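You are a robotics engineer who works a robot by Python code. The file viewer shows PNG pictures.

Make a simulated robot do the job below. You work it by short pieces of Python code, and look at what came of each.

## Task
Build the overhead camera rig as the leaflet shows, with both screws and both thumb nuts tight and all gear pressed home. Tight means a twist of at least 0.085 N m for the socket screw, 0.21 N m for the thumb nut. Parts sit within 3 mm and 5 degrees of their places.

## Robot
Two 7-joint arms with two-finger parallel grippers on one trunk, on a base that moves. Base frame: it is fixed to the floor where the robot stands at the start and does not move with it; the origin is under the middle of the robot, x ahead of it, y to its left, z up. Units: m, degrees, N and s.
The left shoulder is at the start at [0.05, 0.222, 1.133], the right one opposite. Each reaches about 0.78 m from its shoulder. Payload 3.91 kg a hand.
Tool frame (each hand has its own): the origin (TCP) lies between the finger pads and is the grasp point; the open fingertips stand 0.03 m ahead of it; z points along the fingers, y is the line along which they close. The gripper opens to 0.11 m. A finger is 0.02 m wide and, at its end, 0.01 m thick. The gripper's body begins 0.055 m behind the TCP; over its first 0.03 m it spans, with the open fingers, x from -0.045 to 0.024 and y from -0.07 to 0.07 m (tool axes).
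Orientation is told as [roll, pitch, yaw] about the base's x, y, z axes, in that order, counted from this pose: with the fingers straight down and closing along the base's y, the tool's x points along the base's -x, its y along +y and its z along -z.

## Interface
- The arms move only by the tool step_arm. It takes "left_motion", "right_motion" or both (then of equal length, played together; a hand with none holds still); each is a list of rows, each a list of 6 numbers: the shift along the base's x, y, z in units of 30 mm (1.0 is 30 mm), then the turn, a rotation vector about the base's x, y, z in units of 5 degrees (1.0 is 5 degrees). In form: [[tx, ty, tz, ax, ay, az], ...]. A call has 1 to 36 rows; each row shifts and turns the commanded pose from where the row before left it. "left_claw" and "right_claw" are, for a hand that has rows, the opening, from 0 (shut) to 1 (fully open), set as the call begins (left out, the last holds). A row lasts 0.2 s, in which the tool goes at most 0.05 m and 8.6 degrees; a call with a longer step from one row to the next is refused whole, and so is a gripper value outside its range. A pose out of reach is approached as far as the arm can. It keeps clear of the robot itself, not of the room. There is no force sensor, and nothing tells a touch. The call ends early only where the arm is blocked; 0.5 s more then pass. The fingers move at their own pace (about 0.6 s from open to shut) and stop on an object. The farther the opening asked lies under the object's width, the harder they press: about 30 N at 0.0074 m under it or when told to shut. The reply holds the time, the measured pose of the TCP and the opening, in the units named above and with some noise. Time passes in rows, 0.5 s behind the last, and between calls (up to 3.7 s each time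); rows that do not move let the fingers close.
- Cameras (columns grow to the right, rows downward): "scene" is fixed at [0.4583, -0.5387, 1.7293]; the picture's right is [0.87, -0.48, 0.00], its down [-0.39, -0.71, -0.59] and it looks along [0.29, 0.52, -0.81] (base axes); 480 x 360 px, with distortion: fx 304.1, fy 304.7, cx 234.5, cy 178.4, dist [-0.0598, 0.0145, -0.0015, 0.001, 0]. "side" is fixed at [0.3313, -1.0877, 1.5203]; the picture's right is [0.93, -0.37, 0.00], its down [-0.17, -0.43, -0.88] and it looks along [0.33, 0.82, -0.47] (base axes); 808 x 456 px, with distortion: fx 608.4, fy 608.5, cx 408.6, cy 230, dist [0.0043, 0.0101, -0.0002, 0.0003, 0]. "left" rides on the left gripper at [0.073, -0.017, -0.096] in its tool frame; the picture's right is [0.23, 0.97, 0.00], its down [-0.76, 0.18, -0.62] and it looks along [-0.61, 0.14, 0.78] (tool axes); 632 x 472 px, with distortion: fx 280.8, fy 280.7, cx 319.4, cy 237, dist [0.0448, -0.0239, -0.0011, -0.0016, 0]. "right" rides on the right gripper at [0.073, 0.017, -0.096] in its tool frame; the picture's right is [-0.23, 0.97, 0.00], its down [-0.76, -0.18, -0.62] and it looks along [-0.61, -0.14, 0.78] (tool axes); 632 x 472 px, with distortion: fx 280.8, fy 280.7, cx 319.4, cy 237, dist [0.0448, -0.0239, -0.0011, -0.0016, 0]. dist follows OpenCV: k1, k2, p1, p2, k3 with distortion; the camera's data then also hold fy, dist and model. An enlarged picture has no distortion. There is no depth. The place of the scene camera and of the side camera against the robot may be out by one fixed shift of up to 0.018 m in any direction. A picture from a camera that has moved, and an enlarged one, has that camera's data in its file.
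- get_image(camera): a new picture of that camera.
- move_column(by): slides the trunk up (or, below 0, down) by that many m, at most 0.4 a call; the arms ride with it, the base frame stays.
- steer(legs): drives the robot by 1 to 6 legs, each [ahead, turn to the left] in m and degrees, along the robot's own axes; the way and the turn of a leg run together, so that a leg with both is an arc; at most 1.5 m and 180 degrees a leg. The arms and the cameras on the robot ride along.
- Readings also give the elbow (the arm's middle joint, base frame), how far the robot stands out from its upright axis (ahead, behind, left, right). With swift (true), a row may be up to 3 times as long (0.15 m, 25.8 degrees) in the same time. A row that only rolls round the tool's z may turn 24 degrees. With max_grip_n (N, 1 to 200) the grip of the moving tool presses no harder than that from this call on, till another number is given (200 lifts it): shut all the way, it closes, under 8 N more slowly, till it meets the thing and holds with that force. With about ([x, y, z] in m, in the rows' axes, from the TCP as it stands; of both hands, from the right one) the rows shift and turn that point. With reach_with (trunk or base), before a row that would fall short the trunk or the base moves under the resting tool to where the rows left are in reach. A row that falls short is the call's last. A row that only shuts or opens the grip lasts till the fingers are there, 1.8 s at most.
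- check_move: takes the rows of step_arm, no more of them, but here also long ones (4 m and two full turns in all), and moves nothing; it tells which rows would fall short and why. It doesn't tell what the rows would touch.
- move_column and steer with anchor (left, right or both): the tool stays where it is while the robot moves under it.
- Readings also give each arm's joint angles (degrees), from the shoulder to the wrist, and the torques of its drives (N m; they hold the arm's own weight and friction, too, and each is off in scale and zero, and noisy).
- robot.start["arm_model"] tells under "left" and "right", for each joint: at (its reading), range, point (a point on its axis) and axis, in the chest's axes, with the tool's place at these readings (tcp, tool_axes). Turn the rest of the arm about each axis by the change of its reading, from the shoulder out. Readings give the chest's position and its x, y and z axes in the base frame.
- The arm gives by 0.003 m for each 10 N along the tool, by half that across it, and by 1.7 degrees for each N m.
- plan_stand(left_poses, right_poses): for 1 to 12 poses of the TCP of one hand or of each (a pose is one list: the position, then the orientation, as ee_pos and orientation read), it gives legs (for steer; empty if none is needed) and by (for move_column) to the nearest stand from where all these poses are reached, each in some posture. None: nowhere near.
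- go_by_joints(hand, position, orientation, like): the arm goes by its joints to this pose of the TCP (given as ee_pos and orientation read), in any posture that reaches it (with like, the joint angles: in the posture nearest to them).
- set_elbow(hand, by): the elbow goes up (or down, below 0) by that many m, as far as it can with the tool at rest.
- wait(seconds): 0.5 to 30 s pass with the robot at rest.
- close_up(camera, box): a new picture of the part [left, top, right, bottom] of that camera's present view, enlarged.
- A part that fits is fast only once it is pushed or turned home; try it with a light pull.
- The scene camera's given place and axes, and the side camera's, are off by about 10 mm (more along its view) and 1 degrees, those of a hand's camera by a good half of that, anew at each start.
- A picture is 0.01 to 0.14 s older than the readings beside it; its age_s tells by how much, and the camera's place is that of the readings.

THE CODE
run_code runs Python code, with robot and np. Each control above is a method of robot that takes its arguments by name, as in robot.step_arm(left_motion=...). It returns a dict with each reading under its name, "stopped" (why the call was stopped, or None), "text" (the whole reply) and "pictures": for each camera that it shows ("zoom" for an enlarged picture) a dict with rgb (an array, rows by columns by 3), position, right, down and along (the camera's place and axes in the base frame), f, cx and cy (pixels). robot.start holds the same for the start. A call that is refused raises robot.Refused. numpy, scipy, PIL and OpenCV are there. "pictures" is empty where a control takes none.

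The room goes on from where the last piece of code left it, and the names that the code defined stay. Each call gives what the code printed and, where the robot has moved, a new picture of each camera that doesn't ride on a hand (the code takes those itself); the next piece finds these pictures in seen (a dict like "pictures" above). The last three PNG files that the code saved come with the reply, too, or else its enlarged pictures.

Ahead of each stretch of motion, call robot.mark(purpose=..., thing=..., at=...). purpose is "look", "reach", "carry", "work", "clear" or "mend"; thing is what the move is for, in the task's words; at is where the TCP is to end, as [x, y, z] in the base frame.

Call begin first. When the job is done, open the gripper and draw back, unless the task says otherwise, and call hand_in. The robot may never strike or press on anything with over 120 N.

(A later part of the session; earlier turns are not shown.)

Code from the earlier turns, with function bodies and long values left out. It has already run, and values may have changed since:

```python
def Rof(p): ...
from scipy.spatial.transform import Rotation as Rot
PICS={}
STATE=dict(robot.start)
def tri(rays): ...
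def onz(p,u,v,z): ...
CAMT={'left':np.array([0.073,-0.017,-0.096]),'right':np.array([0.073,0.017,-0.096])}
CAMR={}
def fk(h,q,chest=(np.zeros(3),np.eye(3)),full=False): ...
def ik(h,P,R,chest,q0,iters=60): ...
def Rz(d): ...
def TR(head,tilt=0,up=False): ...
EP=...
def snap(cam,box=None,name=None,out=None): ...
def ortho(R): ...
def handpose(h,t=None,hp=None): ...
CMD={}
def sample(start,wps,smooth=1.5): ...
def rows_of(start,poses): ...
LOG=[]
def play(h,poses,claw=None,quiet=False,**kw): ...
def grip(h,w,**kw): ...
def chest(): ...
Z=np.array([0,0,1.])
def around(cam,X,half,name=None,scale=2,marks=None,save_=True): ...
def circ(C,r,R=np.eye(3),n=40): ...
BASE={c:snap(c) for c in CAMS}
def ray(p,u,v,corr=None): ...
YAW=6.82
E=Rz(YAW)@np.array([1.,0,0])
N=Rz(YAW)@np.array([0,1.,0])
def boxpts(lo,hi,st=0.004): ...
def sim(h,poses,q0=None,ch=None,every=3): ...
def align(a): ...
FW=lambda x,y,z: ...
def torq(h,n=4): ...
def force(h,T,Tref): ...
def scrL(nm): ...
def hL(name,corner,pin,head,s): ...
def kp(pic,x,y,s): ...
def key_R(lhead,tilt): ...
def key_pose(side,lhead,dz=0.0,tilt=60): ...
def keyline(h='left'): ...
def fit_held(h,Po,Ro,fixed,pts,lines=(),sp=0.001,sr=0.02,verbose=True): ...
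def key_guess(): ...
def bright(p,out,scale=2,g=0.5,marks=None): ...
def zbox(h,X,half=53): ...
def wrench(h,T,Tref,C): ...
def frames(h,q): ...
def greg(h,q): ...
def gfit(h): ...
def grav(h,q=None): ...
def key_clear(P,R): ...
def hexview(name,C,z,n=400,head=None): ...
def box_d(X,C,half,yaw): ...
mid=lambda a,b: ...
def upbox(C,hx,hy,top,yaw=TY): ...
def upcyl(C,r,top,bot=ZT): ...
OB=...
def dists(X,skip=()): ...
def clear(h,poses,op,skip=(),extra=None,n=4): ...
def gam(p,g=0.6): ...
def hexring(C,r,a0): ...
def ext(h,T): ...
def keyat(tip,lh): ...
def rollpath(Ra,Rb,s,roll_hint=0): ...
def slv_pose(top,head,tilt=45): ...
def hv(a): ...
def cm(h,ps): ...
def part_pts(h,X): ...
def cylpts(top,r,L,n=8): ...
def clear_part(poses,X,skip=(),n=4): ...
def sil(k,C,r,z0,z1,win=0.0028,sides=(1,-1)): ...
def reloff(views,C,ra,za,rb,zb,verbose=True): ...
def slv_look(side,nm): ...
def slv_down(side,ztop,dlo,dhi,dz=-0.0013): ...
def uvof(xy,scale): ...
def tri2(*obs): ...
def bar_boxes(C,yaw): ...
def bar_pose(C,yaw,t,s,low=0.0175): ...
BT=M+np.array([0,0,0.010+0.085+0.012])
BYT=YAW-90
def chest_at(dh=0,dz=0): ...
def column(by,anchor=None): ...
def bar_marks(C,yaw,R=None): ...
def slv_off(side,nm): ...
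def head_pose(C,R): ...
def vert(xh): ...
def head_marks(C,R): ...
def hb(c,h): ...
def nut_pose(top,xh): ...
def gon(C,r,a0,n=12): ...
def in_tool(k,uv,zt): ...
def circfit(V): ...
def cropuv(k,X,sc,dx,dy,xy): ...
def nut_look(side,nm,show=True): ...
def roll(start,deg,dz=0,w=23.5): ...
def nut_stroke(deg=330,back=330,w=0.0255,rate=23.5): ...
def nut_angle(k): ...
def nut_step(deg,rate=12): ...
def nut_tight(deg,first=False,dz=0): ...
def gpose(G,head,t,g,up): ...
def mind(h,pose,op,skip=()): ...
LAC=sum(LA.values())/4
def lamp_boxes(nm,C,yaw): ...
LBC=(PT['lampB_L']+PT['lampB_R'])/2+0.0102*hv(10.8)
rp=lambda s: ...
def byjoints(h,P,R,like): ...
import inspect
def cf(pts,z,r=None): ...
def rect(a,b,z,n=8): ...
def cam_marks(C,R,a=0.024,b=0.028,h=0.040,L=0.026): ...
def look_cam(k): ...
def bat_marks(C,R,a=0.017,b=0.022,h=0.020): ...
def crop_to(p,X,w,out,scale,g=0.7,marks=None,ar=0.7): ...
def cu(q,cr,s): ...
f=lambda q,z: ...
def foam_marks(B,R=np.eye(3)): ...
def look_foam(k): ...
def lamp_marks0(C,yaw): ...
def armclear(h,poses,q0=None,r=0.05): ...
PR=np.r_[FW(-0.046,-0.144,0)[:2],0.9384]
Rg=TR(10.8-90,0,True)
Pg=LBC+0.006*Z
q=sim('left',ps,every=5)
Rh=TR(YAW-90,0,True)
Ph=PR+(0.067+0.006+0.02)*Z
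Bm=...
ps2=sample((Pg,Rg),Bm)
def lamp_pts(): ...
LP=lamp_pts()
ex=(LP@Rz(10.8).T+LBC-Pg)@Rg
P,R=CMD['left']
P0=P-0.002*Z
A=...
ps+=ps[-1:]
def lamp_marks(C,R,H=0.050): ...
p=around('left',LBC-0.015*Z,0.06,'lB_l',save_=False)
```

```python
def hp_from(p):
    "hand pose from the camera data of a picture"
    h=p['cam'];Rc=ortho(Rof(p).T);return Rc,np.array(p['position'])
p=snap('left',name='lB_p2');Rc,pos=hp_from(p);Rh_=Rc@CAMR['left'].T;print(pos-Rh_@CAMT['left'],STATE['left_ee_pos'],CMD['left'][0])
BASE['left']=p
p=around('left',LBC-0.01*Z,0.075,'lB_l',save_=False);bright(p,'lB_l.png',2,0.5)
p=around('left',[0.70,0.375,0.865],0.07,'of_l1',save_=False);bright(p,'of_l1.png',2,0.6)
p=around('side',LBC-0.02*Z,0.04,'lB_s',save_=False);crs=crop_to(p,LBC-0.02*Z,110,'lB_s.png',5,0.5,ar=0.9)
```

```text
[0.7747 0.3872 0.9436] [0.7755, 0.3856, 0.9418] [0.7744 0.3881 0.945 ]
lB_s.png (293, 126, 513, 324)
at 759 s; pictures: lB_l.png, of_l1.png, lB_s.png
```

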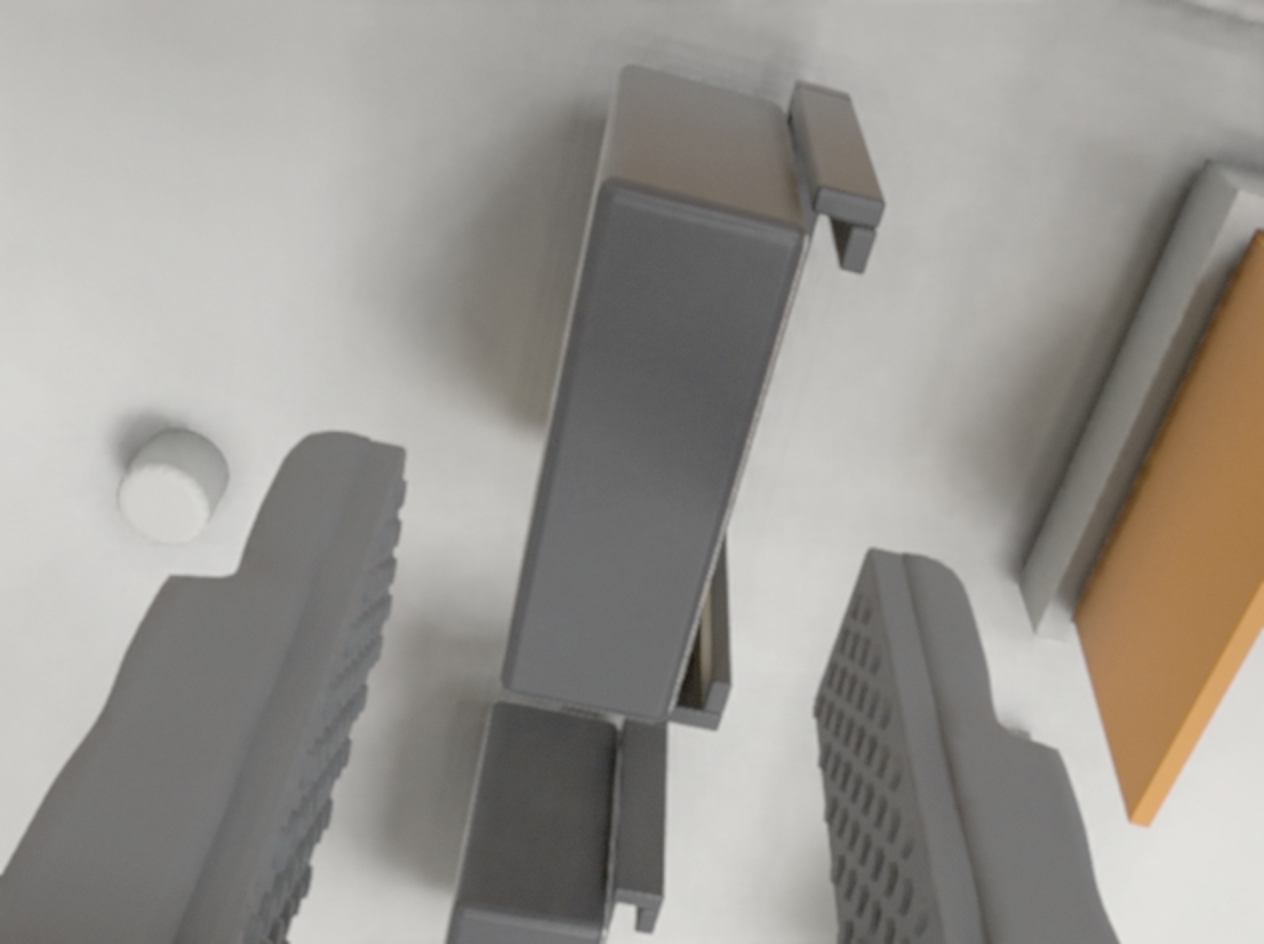

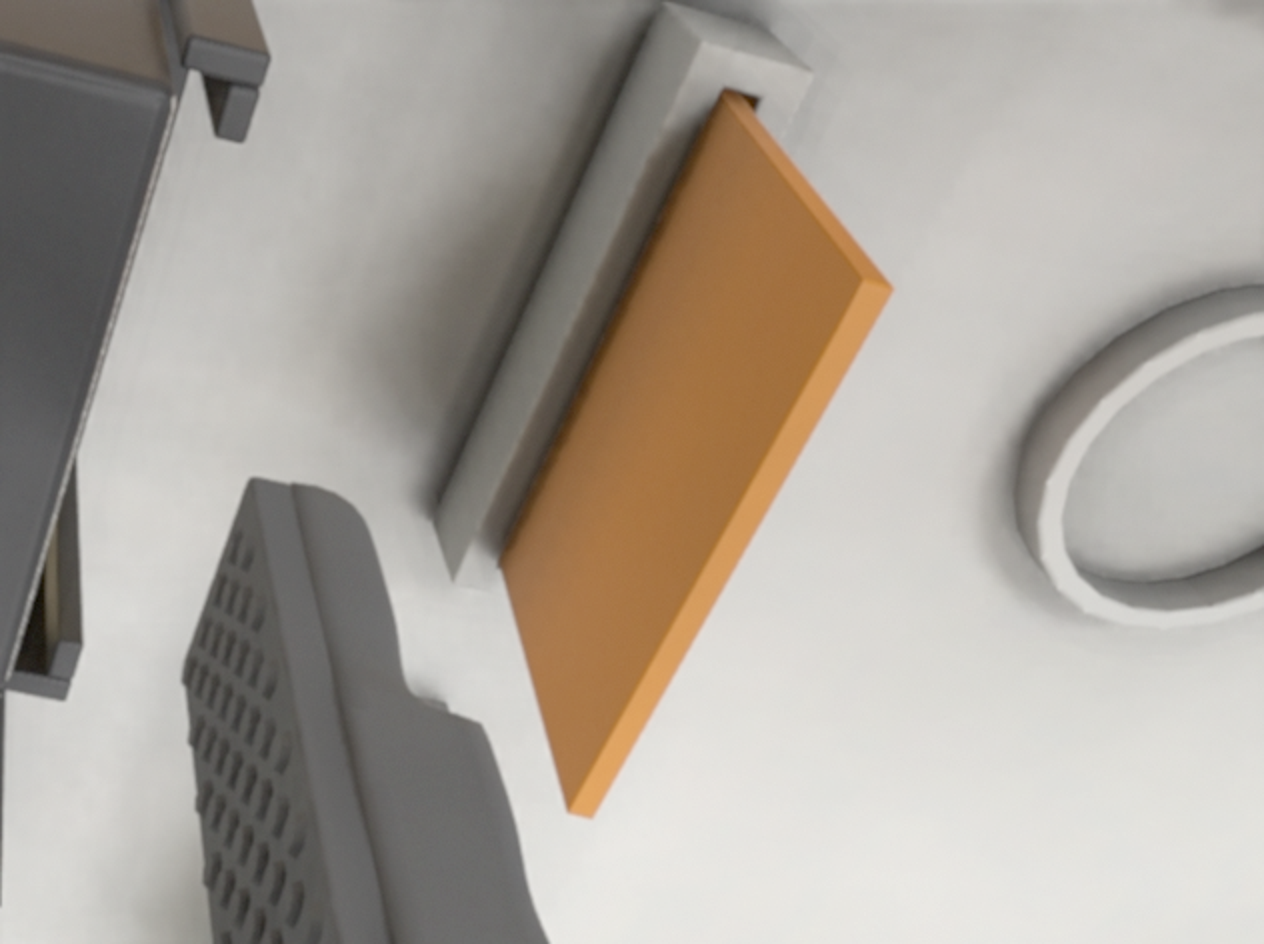

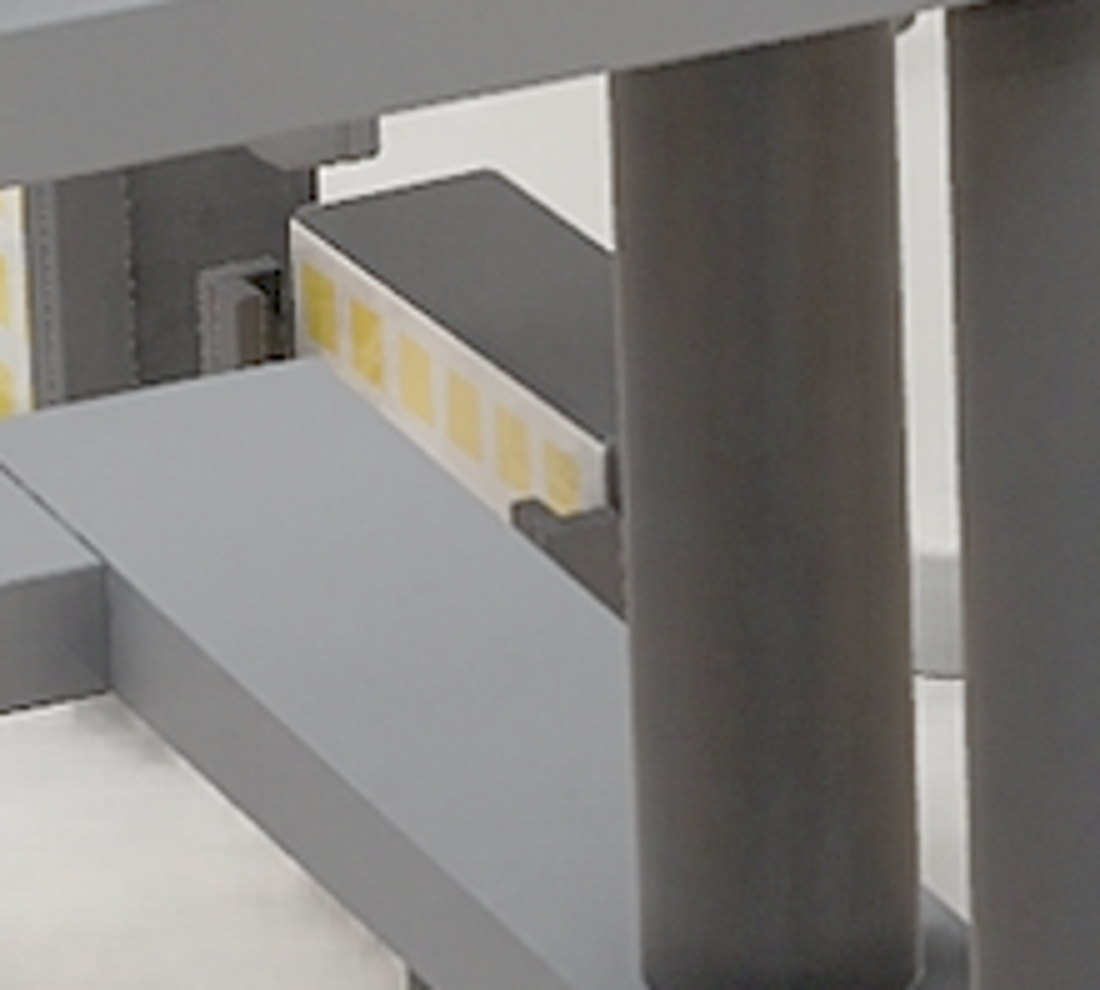

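```python
def pose_of(p):
    Rc,pos=hp_from(p);Rh_=Rc@CAMR[p['cam']].T;return pos-Rh_@CAMT[p['cam']],Rh_
L=[pose_of(snap('left')) for i in range(6)]
for P_,R_ in L: print(np.round((P_-CMD['left'][0])*1000,1),np.round(np.degrees(Rot.from_matrix(R_@CMD['left'][1].T).as_rotvec()),2))
print(CAMT['left'])
for k in ['lB_p','lB_p2','lB_l','of_l1']:
    print(k,np.round((np.array(PICS[k]['position'])-CMD['left'][1]@CAMT['left']-CMD['left'][0])*1000,1))
```

```text
[ 0.3 -0.8 -1.4] [-0.24 -0.13 -0.21]
[ 0.3 -0.8 -1.4] [-0.24 -0.13 -0.21]
[ 0.3 -0.8 -1.4] [-0.24 -0.13 -0.21]
[ 0.3 -0.8 -1.4] [-0.24 -0.13 -0.21]
[ 0.3 -0.8 -1.4] [-0.24 -0.13 -0.21]
[ 0.3 -0.8 -1.4] [-0.24 -0.13 -0.21]
[ 0.073 -0.017 -0.096]
lB_p [-0.2 -0.5 -1. ]
lB_p2 [-0.2 -0.5 -1. ]
lB_l [-0.2 -0.5 -1. ]
of_l1 [-0.2 -0.5 -1. ]
at 759 s; pictures: none, as the robot has not moved
```

```python
byt={round(s['t'],2):(c,s) for h,c,s in LOG if h=='left'}
seen_t=set()
for k,p in PICS.items():
    t=round(p['t'],2)
    if p['cam']=='left' and t>660 and t in byt and t not in seen_t and p['f']<300:
        seen_t.add(t);c,s=byt[t];P_,R_=pose_of(p)
        print(k.ljust(8),t,'pic',np.round((P_-c[0])*1000,1),'ee',np.round((np.array(s['left_ee_pos'])-c[0])*1000,1))
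```

```text
wt_g     676.3 pic [0.1 1.8 1. ] ee [ 1.3 -1.1  0.7]
wt_h     681.4 pic [ 0.3  1.2 -1.6] ee [ 1.3  0.4 -1. ]
mic_p    691.1 pic [-1.2  1.6 -2. ] ee [-0.7 -1.1 -0.7]
mic_h    697.2 pic [-2.   2.2 -1. ] ee [ 0.1  1.1 -0.3]
mic_h2   701.4 pic [-2.3  0.2 -3. ] ee [ 1.2  1.  -3. ]
cam_p    705.9 pic [-0.5  1.3 -1.4] ee [ 1.   0.9 -0.4]
cam_g    708.3 pic [-0.2  0.2  0.1] ee [-0.1 -0.5 -0.7]
cam_h    712.4 pic [-2.6  0.  -0.7] ee [-0.5 -0.7 -1.3]
bat_p    728.0 pic [-0.6  2.2  0.6] ee [ 0.9 -0.3 -2. ]
foam_p   743.1 pic [-1.4  1.3 -0.2] ee [-0.7 -0.5 -0.9]
lB_p     758.8 pic [ 0.3 -0.8 -1.4] ee [ 1.1 -2.5 -3.2]
at 759 s; pictures: none, as the robot has not moved
```

```python
def trust_cmd(dz=-0.0007):
    P,R=CMD['left'];EP[STATE['t']]['left']=(P+dz*Z,R,STATE['left_opening'])
trust_cmd()
p=PICS['lB_l']
def LB(q,z): return (onz(p,*uvof(q,2),z)-LBC)@Rz(10.8)*1000
for z in (0.891,0.893):
    print(z,np.round([LB(q,z) for q in [(601,181),(808,229),(669,723),(500,692)]],1).tolist())
print('rail',np.round([LB(q,0.883) for q in [(819,187),(885,203),(877,226),(814,211),(855,226),(864,272),(841,267),(716,729),(668,721),(730,686),(712,682),(705,712)]],1).tolist())
for nm,o in [('far rear',(('lB_l',uvof((500,692),2)),('lB_s',cu((490,167),crs,5)))),('far front',(('lB_l',uvof((669,723),2)),('lB_s',cu((290,212),crs,5)))),('near front',(('lB_l',uvof((810,232),2)),('lB_s',cu((604,443),crs,5)))),('rail far',(('lB_l',uvof((716,729),2)),('lB_s',cu((198,270),crs,5)))),('lip near',(('lB_l',uvof((864,272),2)),('lB_s',cu((508,503),crs,5))))]:
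    rs=[ray(PICS[k],*u) for k,u in o];X=tri(rs);print(nm,np.round((X-LBC)@Rz(10.8)*1000,1),round(max(np.linalg.norm(np.cross(X-o_,d)) for o_,d in rs)*1000,2))
```

```text
0.891 [[9.2, -30.8, 0.0], [-12.1, -31.0, 0.0], [-12.0, 32.6, 0.0], [9.6, 32.8, 0.0]]
0.893 [[9.2, -31.4, 2.0], [-11.8, -31.6, 2.0], [-11.7, 31.2, 2.0], [9.6, 31.4, 2.0]]
rail [[-13.2, -33.1, -8.0], [-20.4, -33.1, -8.0], [-20.4, -30.7, -8.0], [-13.4, -30.6, -8.0], [-18.1, -30.1, -8.0], [-20.5, -25.7, -8.0], [-17.9, -25.6, -8.0], [-19.6, 37.9, -8.0], [-13.0, 38.1, -8.0], [-19.7, 30.6, -8.0], [-17.2, 30.6, -8.0], [-17.5, 35.5, -8.0]]
far rear [10.3 32.2 -0.1] 0.88
far front [-11.1  31.2   0.6] 1.1
near front [-11.8 -31.2   0. ] 0.68
rail far [-18.5  35.1  -5. ] 0.73
lip near [-19.4 -26.9  -5.6] 0.71
at 759 s; pictures: none, as the robot has not moved
```

```python
LBC=LBC+Rz(10.8)@np.array([-0.0012,0.0005,0.0005]);LBY=10.6
def lamp_marks(C,R,H=0.050):
    m=[rect(0.0105,0.0313,0),rect(0.0105,0.0313,-H),circ([0,0,-0.0672],0.009)]
    for s in(1,-1):
        m.append(np.array([(-.0115,s*.035,-.006),(-.0185,s*.035,-.006),(-.0185,s*.0275,-.006),(-.016,s*.0275,-.006),(-.016,s*.0325,-.006),(-.0115,s*.0325,-.006),(-.0115,s*.035,-.006)]))
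    return [x@R.T+C for x in m]
Rg=TR(LBY-90,0,True);Pg=LBC+0.0067*Z
play('left',sample(CMD['left'],[(Pg+0.015*Z,Rg,20),(Pg,Rg,9)]),0.034)
grip('left',0.0,max_grip_n=200)
trust_cmd();BASE['left']=snap('left')
p=around('left',LBC-0.015*Z,0.075,'lB_l2',save_=False);bright(p,'lB_l2.png',2,0.5,lamp_marks(LBC,Rz(LBY)))
```

```text
t760.1 n5 left [0.7724, 0.3866, 0.8977] res [-0.7 -1.7 -0.5] [-0.12  0.08 -0.  ] op 33.8 q [45, 105, -78, 60, -63, 69, -81] tq [1.28, 10.06, 3.63, -2.24, 0.08, -0.08, -0.02] elb [0.5  0.36 1.18] cz 1.139
t760.7 n1 left [0.7733, 0.3862, 0.8965] res [ 0.2 -2.1 -1.7] [-0.12  0.08 -0.  ] op 21.4 q [45, 105, -78, 60, -63, 69, -81] tq [1.33, 9.98, 3.75, -2.45, 0.01, 0.11, -0.05] elb [0.5  0.36 1.18] cz 1.139
at 761 s; pictures: scene, side, lB_l2.png
```

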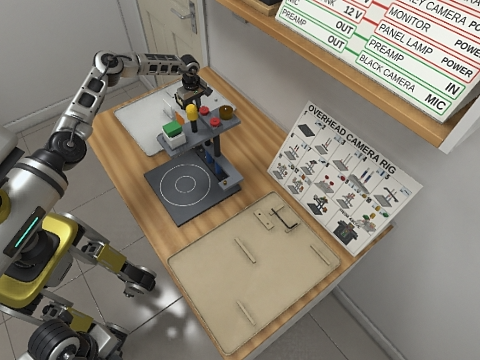

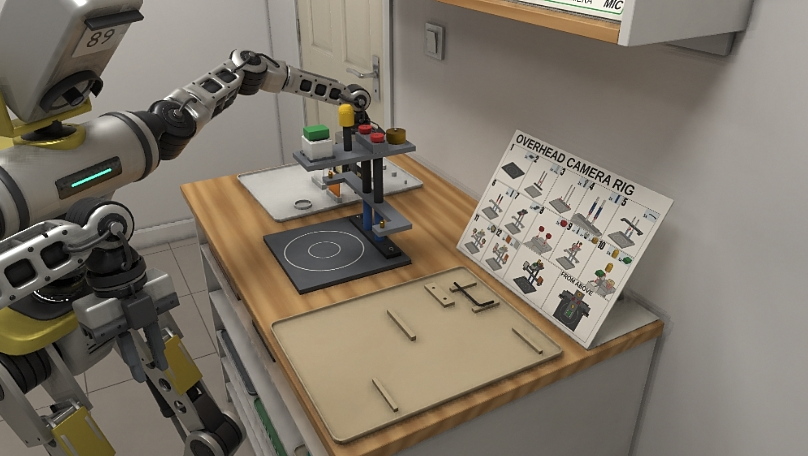

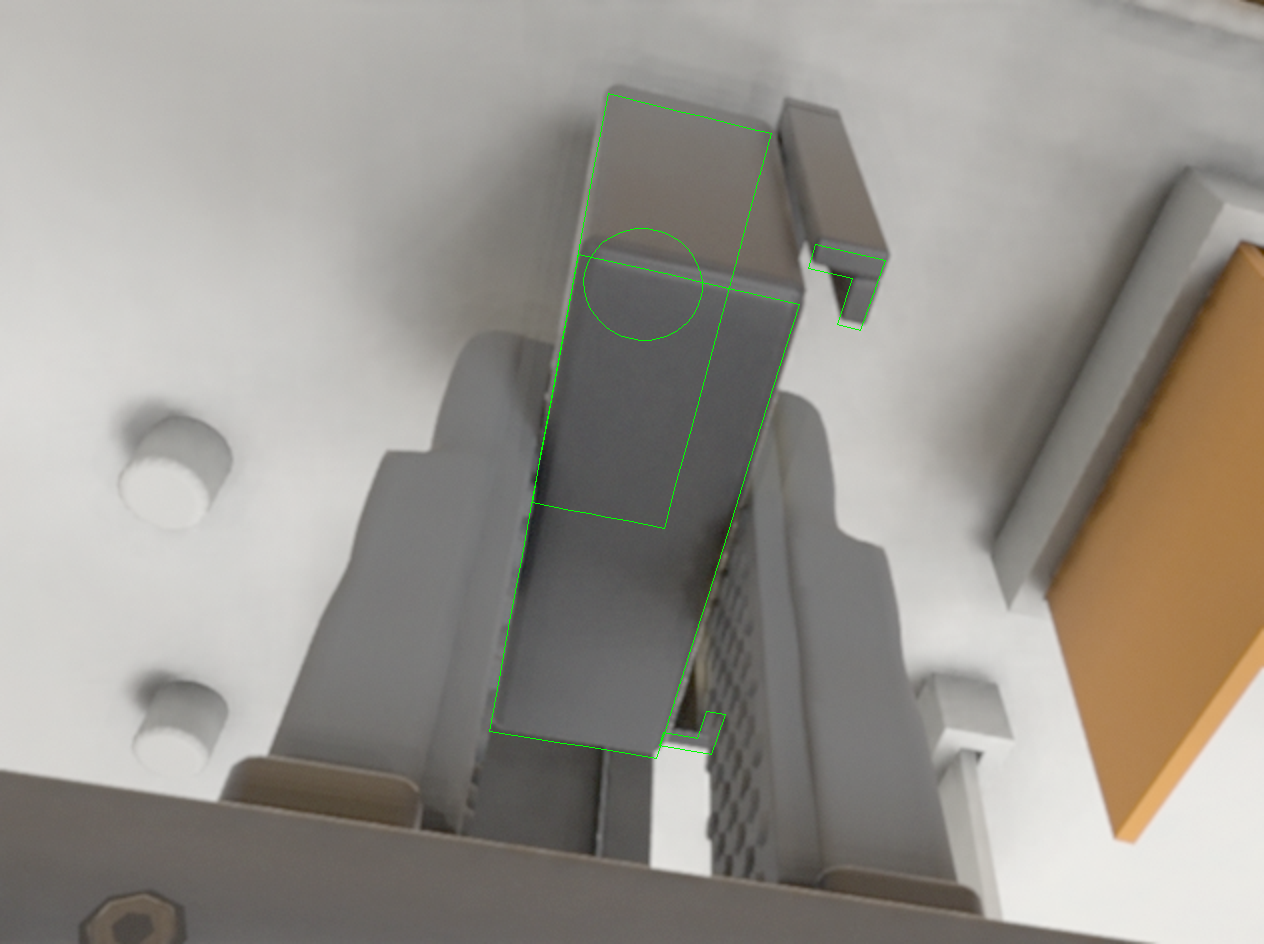

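```python
Pt,Rt=handpose('left')
LT_t=(LBC+Rz(LBY)@np.array([-0.0002,-0.0006,0])-Pt)@Rt;print(LT_t*1000)
OB.pop('lampB');OB.pop('lampBr')
Rh=TR(YAW-90,0,True);Ph=PR+(0.0672+0.0205)*Z-Rh@LT_t
P,R=CMD['left']
Bm=[(P+0.025*Z,R,12),(P+np.array([-0.01,-0.005,0.11]),R,35),(np.array([0.66,0.28,1.14]),Rh,42),(np.array([0.60,0.17,1.218]),Rh,42),(np.array([0.61,0.03,1.218]),Rh,42),(Ph+np.array([-0.015,0,0.10]),Rh,40),(Ph+0.02*Z,Rh,32),(Ph,Rh,8)]
ps=sample(CMD['left'],Bm);ps+=ps[-1:]
armclear('left',ps);ex=LP@Rz(LBY).T@Rt+LT_t
m=clear('left',ps[3:-5],0.022,extra=ex,n=6)
r=robot.check_move(left_motion=rows_of(CMD['left'],ps));print(r['text'],len(ps))
if m>0.012 and 'every row is in reach' in r['text']:
    robot.mark(purpose="carry", thing="lamp", at=[float(x) for x in Ph-0.0205*Z])
    play('left',ps)
    trust_cmd();BASE['left']=snap('left')
    Pt,Rt=handpose('left');Lw=Pt+Rt@LT_t
    mk=lamp_marks(Lw,Rz(YAW))+[circ(PR,0.005),circ(PR+0.013*Z,0.005)]
    p=around('left',PR+0.04*Z,0.075,'lB_hl',save_=False);bright(p,'lB_hl.png',2,0.5,mk)
    p=around('side',PR+0.045*Z,0.05,'lB_hs',save_=False);bright(p,'lB_hs.png',2,0.55,mk)
    p=around('scene',PR+0.04*Z,0.04,'lB_hc',save_=False);bright(p,'lB_hc.png',2.5,0.55,mk)
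```

```text
[0.6 0.2 6. ]
arm clear 68.3 foam@25
clear: bat 25.6@11, foam 37.1@10, lampAr 38.1@0, lampA 39.0@0, camera 41.6@11, mic 46.2@10
every row is in reach 27
t766.2 n27 left [0.6953, -0.033, 1.0323] res [1.  0.6 0.2] [-0.11  0.09  0.08] op 21.4 q [-29, 130, 17, 95, -55, 72, -21] tq [9.72, 6.79, 4.61, -3.08, 0.04, -0.05, -0.02] elb [0.55 0.2  1.3 ] cz 1.1382
at 766 s; pictures: scene, side, lB_hl.png, lB_hs.png, lB_hc.png
```

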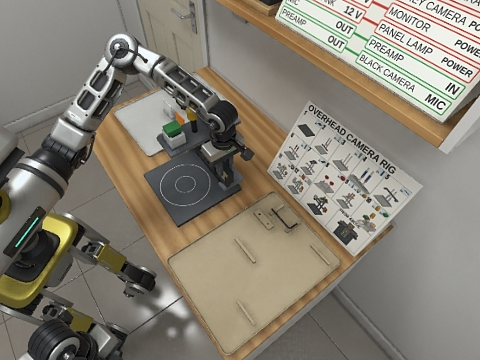

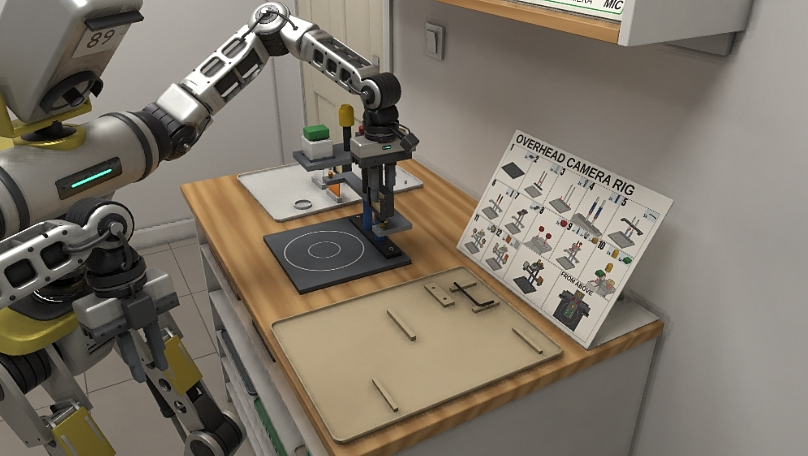

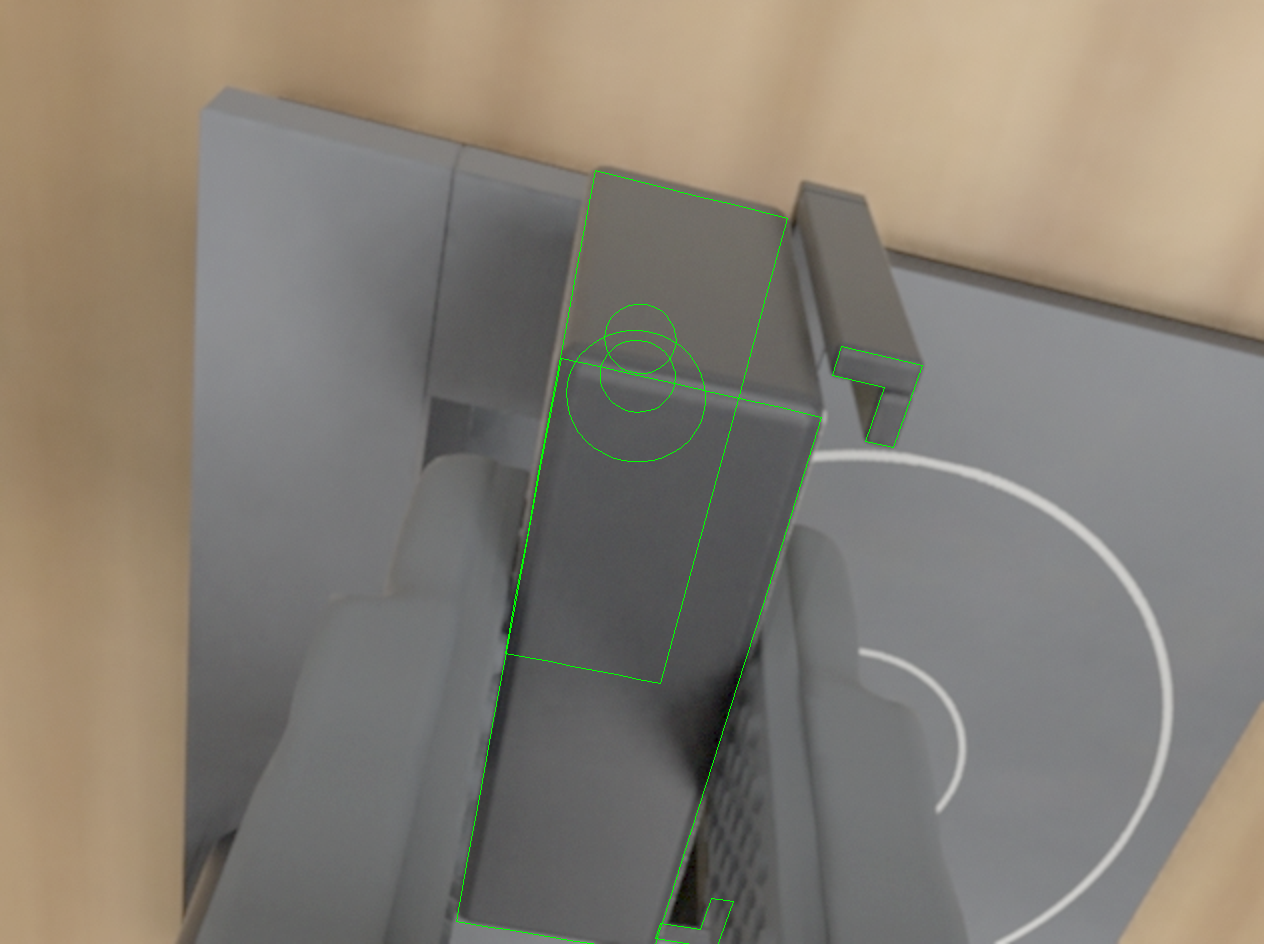

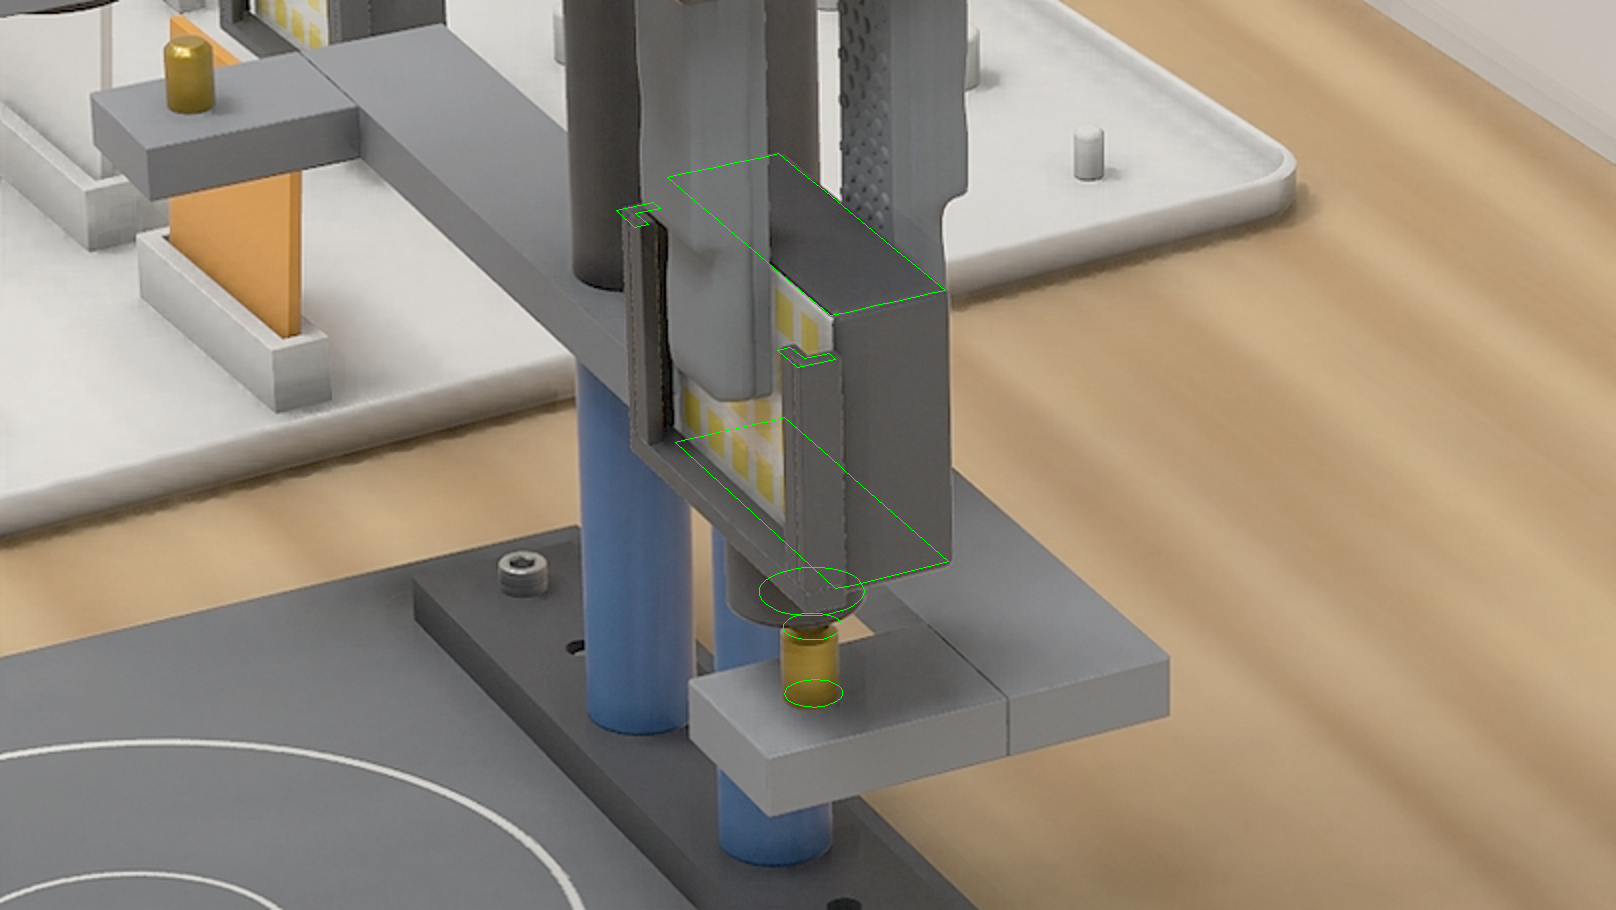

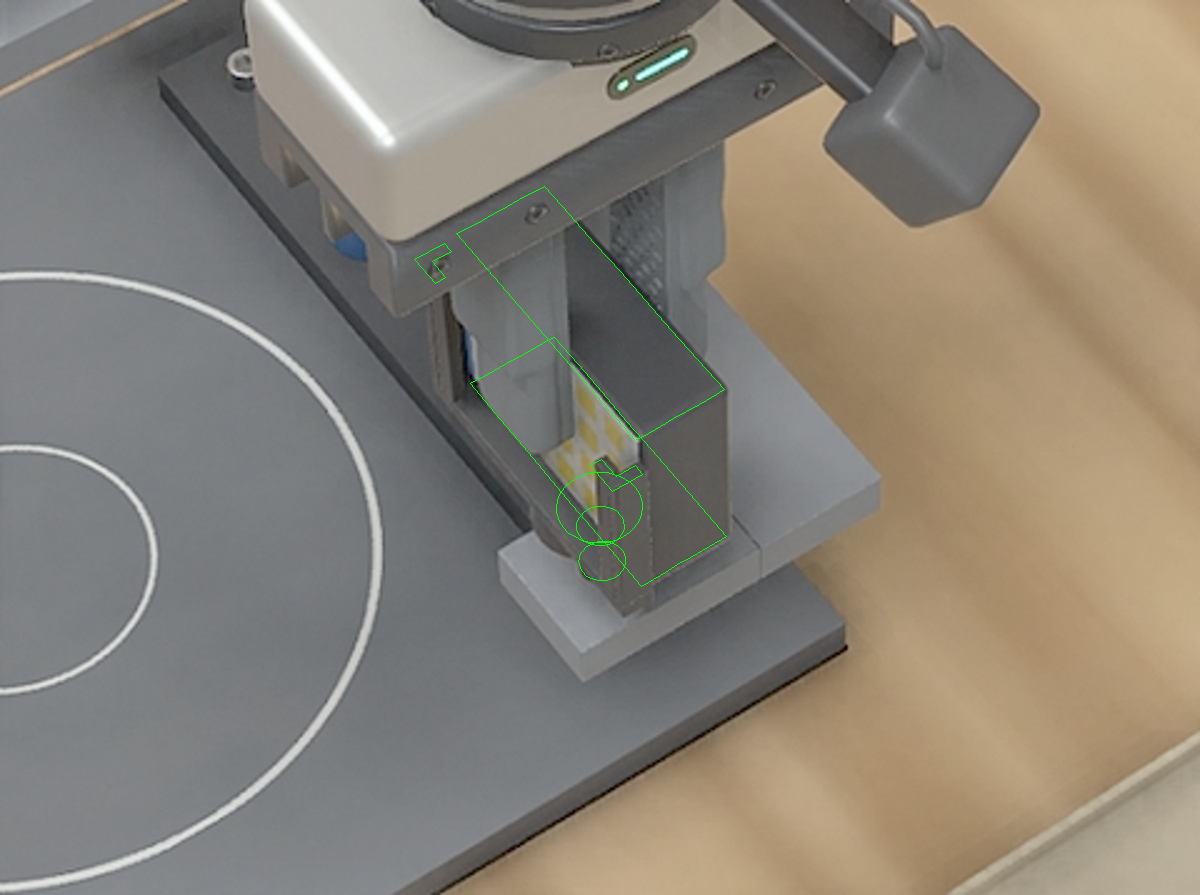

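```python
p=PICS['lB_hs'];crs=crop_to(p,PR+0.018*Z,70,'a.png',9,0.5,ar=0.8)
def ear_marks(Pn,s):
    return [np.array([(-.012,-.013*1,0),(-.012,.013,0),(0.03,.013,0)])@Rz(YAW).T+Pn]
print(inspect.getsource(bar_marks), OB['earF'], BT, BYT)
bright(PICS['lB_hl'],'b.png',2,0.5,list(bar_marks(BT,Rz(BYT))))
bright(PICS['pinR_l'],'c.png',2,0.5,[circ(PR,0.005),circ(PR+0.013*Z,0.005)]+list(bar_marks(BT,Rz(BYT))))
```

```text
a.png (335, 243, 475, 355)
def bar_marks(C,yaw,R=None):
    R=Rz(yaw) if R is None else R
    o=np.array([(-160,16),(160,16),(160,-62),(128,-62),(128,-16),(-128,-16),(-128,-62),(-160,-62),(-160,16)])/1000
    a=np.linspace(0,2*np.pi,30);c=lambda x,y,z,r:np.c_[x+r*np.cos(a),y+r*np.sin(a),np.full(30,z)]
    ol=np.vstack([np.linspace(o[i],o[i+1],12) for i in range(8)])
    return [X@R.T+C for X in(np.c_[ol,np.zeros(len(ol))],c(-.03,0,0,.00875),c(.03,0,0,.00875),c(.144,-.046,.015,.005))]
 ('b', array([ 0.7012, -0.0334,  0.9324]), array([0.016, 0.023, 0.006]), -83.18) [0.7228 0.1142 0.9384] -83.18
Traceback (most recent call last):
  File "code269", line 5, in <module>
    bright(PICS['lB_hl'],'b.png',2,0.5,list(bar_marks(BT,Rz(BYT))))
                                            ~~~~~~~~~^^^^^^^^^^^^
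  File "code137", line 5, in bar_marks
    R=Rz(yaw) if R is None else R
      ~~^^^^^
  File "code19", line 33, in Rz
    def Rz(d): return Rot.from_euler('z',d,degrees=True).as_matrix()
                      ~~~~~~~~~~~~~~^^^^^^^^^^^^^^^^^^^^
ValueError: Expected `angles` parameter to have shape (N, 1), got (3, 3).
at 766 s; pictures: a.png
```

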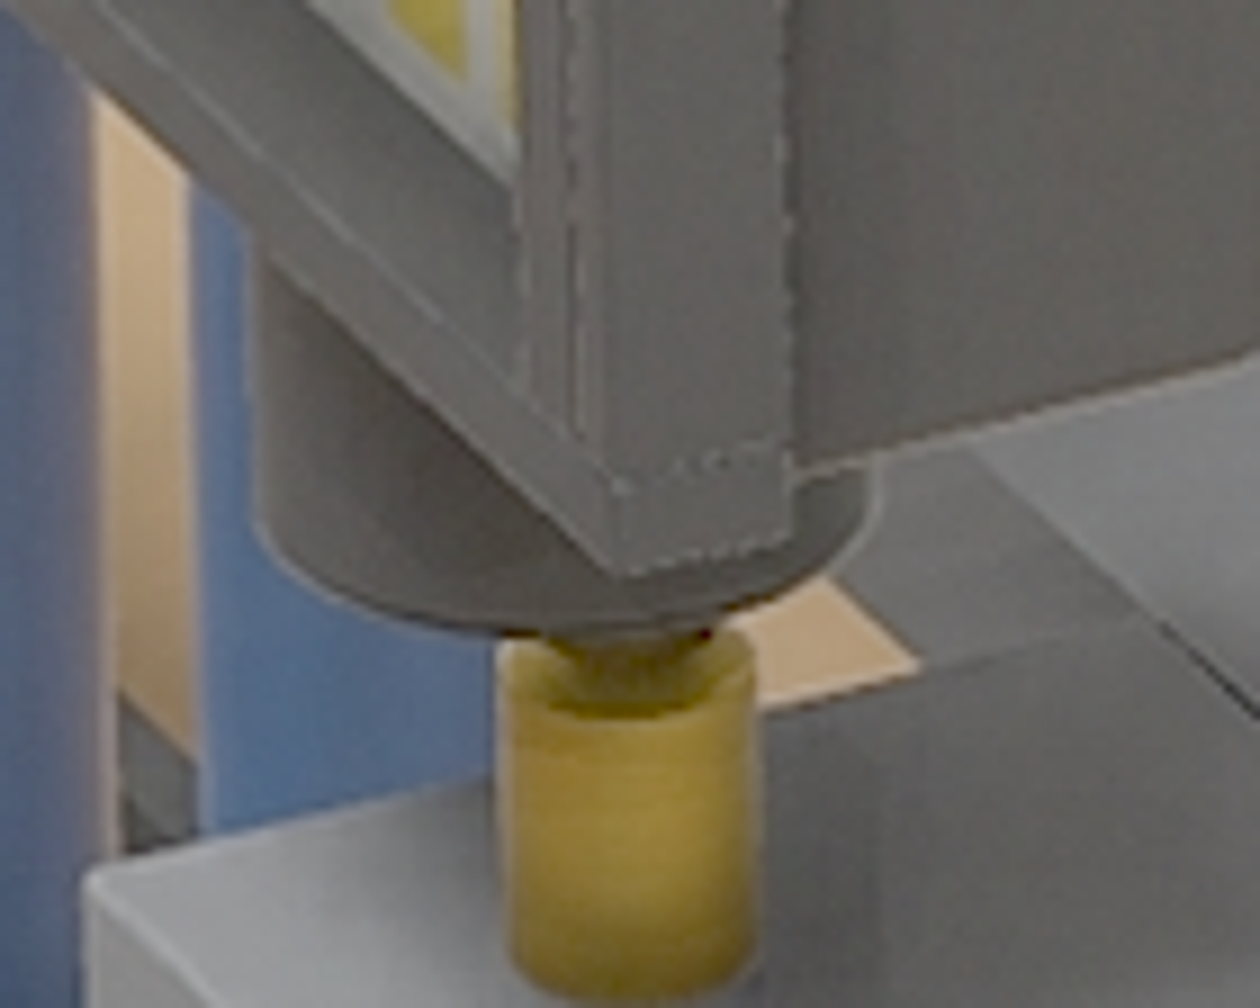

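```python
bm=list(bar_marks(BT,BYT))
bright(PICS['lB_hl'],'b.png',2,0.5,bm)
def lamp_marks(C,R,H=0.050):
    m=[rect(0.011,0.0315,0),rect(0.011,0.0315,-H),circ([-0.003,0,-0.0672],0.012)]
    for s in(1,-1):
        m.append(np.array([(-.0115,s*.035,-.006),(-.0185,s*.035,-.006),(-.0185,s*.0275,-.006),(-.016,s*.0275,-.006),(-.016,s*.0325,-.006),(-.0115,s*.0325,-.006),(-.0115,s*.035,-.006)]))
    return [x@R.T+C for x in m]
crc=crop_to(PICS['lB_hc'],PR+0.025*Z+0.012*E,85,'c.png',7,0.5,marks=bm+lamp_marks(Lw,Rz(YAW)),ar=0.9)
crs=crop_to(PICS['lB_hs'],PR+0.035*Z+0.012*E,150,'a.png',4,0.5,marks=bm+lamp_marks(Lw,Rz(YAW)),ar=1.0)
```

```text
c.png (172, 109, 342, 262)
a.png (286, 98, 586, 398)
at 766 s; pictures: b.png, c.png, a.png
```

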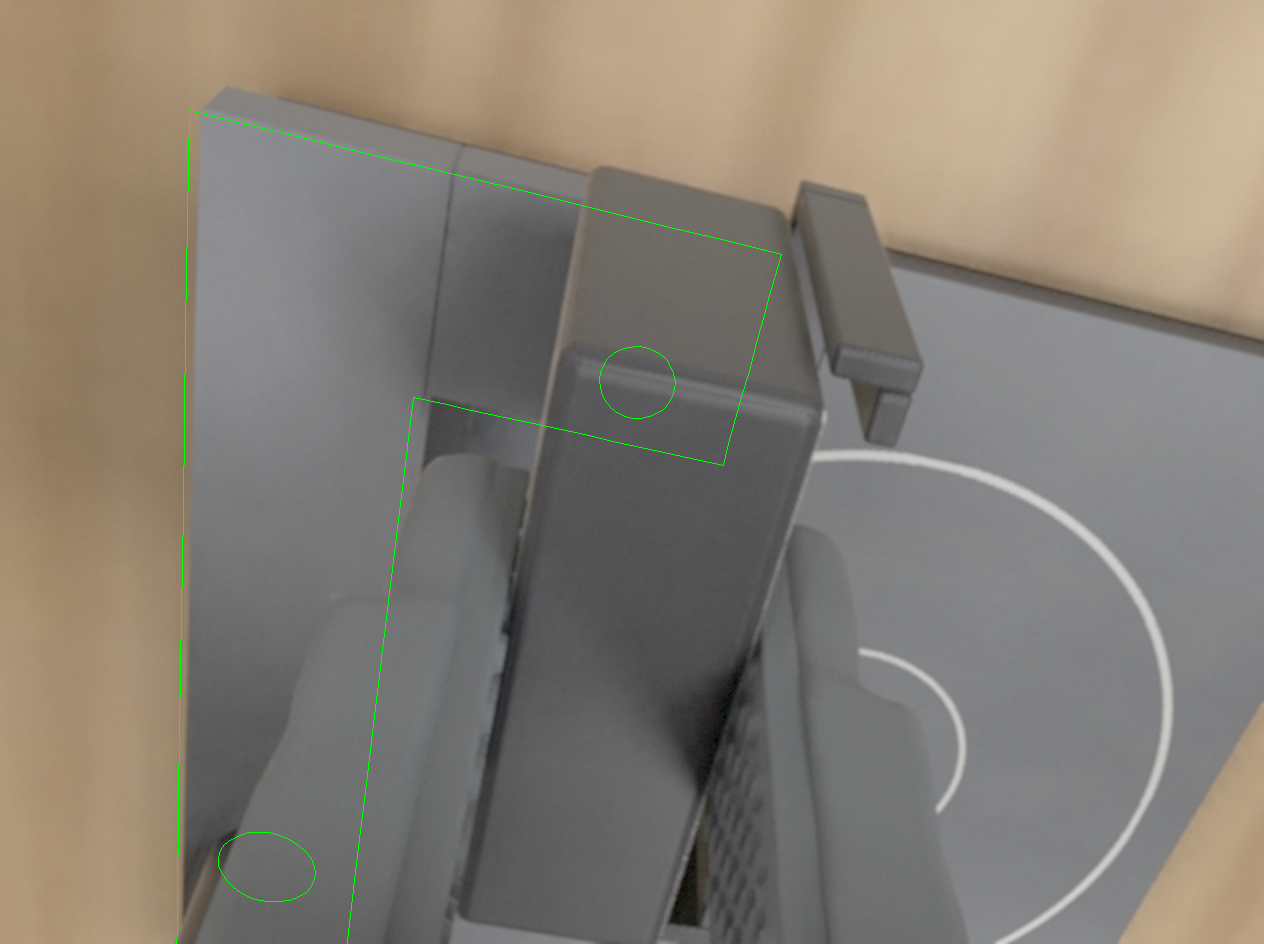

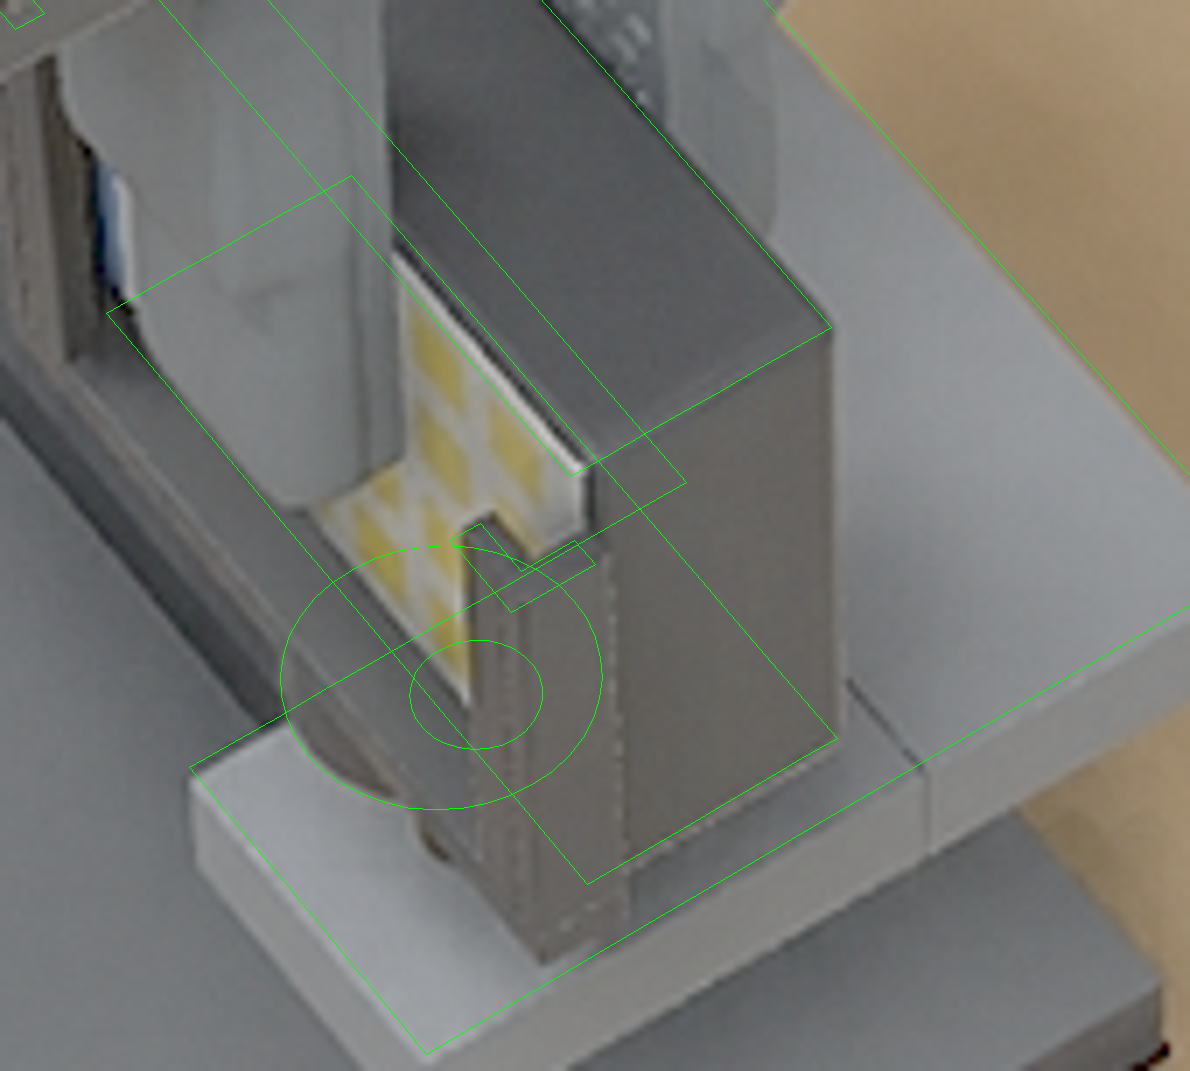

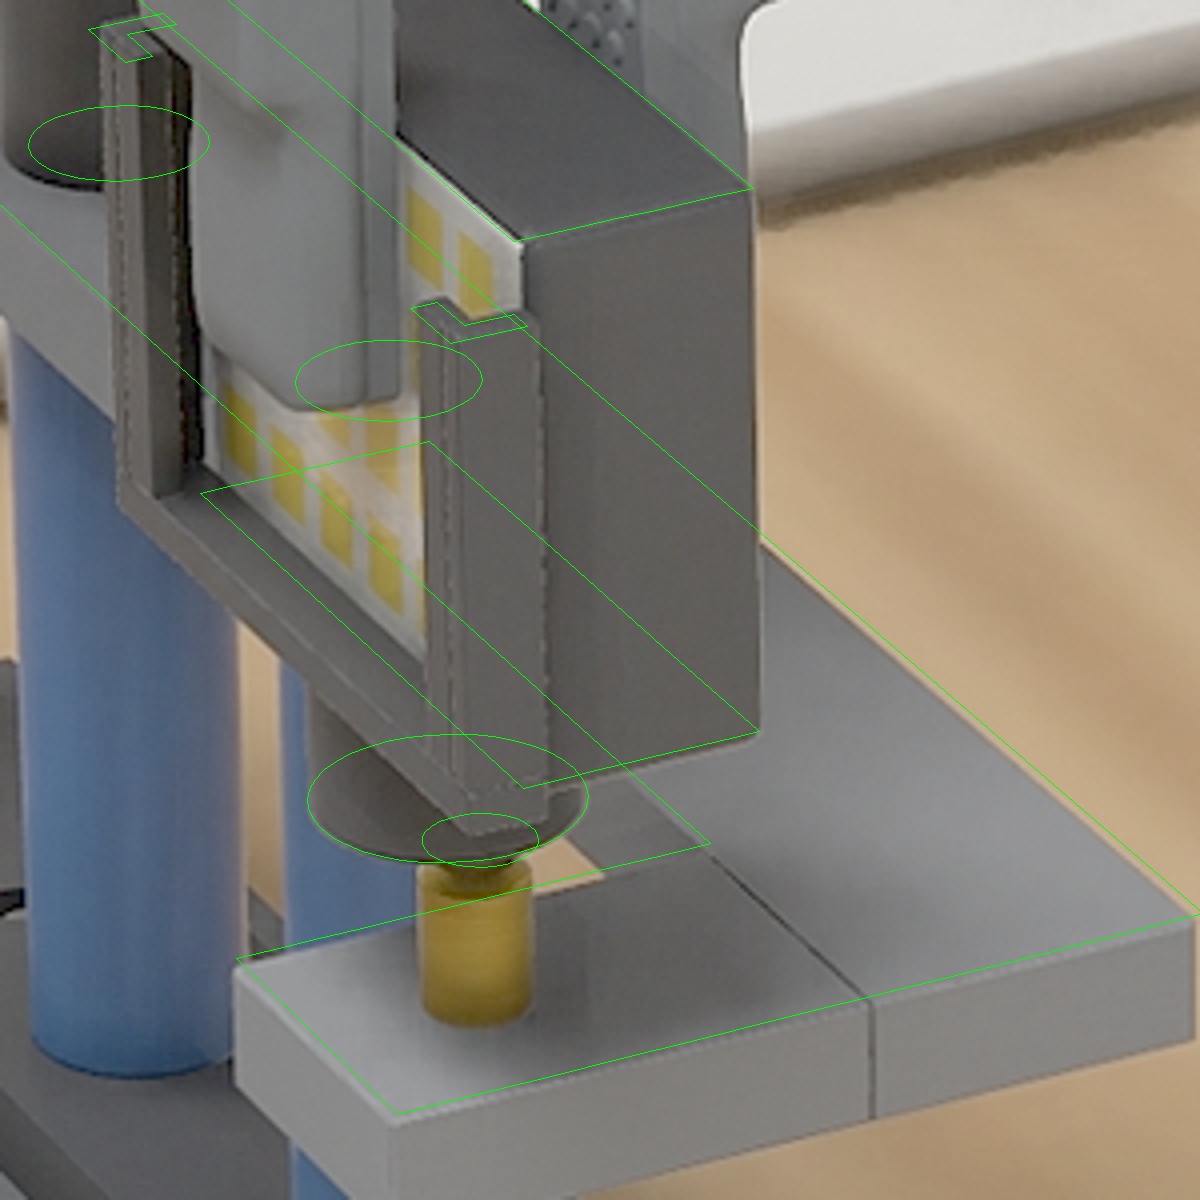

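```python
E0=ext('left',STATE['left_joint torques'])
P,R=CMD['left'];P1=P+0.00255*E+0.0002*N-0.002*Z
ps=sample(CMD['left'],[(P1,R,2),(P1-0.008*Z,R,2.5),(P1-0.015*Z,R,4)])
play('left',ps)
force('left',ext('left',STATE['left_joint torques']),E0)
def look_lamp(k,Pn):
    p=around('side',Pn+0.045*Z,0.05,k,save_=False);crop_to(p,Pn+0.03*Z,130,k+'.png',4,0.5,marks=[circ(Pn,0.012)],ar=1.1)
look_lamp('lB_s2',PR)
```

```text
t768.4 n9 left [0.6971, -0.0338, 1.0151] res [ 0.3 -0.7 -0. ] [-0.2  -0.02  0.08] op 21.4 q [-31, 130, 17, 95, -56, 69, -20] tq [9.52, 5.84, 4.2, -2.51, -0.07, -0.11, 0.01] elb [0.56 0.2  1.29] cz 1.1382
force of the hand [ 0.2 -0.1 -2. ]
lB_s2.png (274, 125, 534, 411)
at 768 s; pictures: scene, side, lB_s2.png
```

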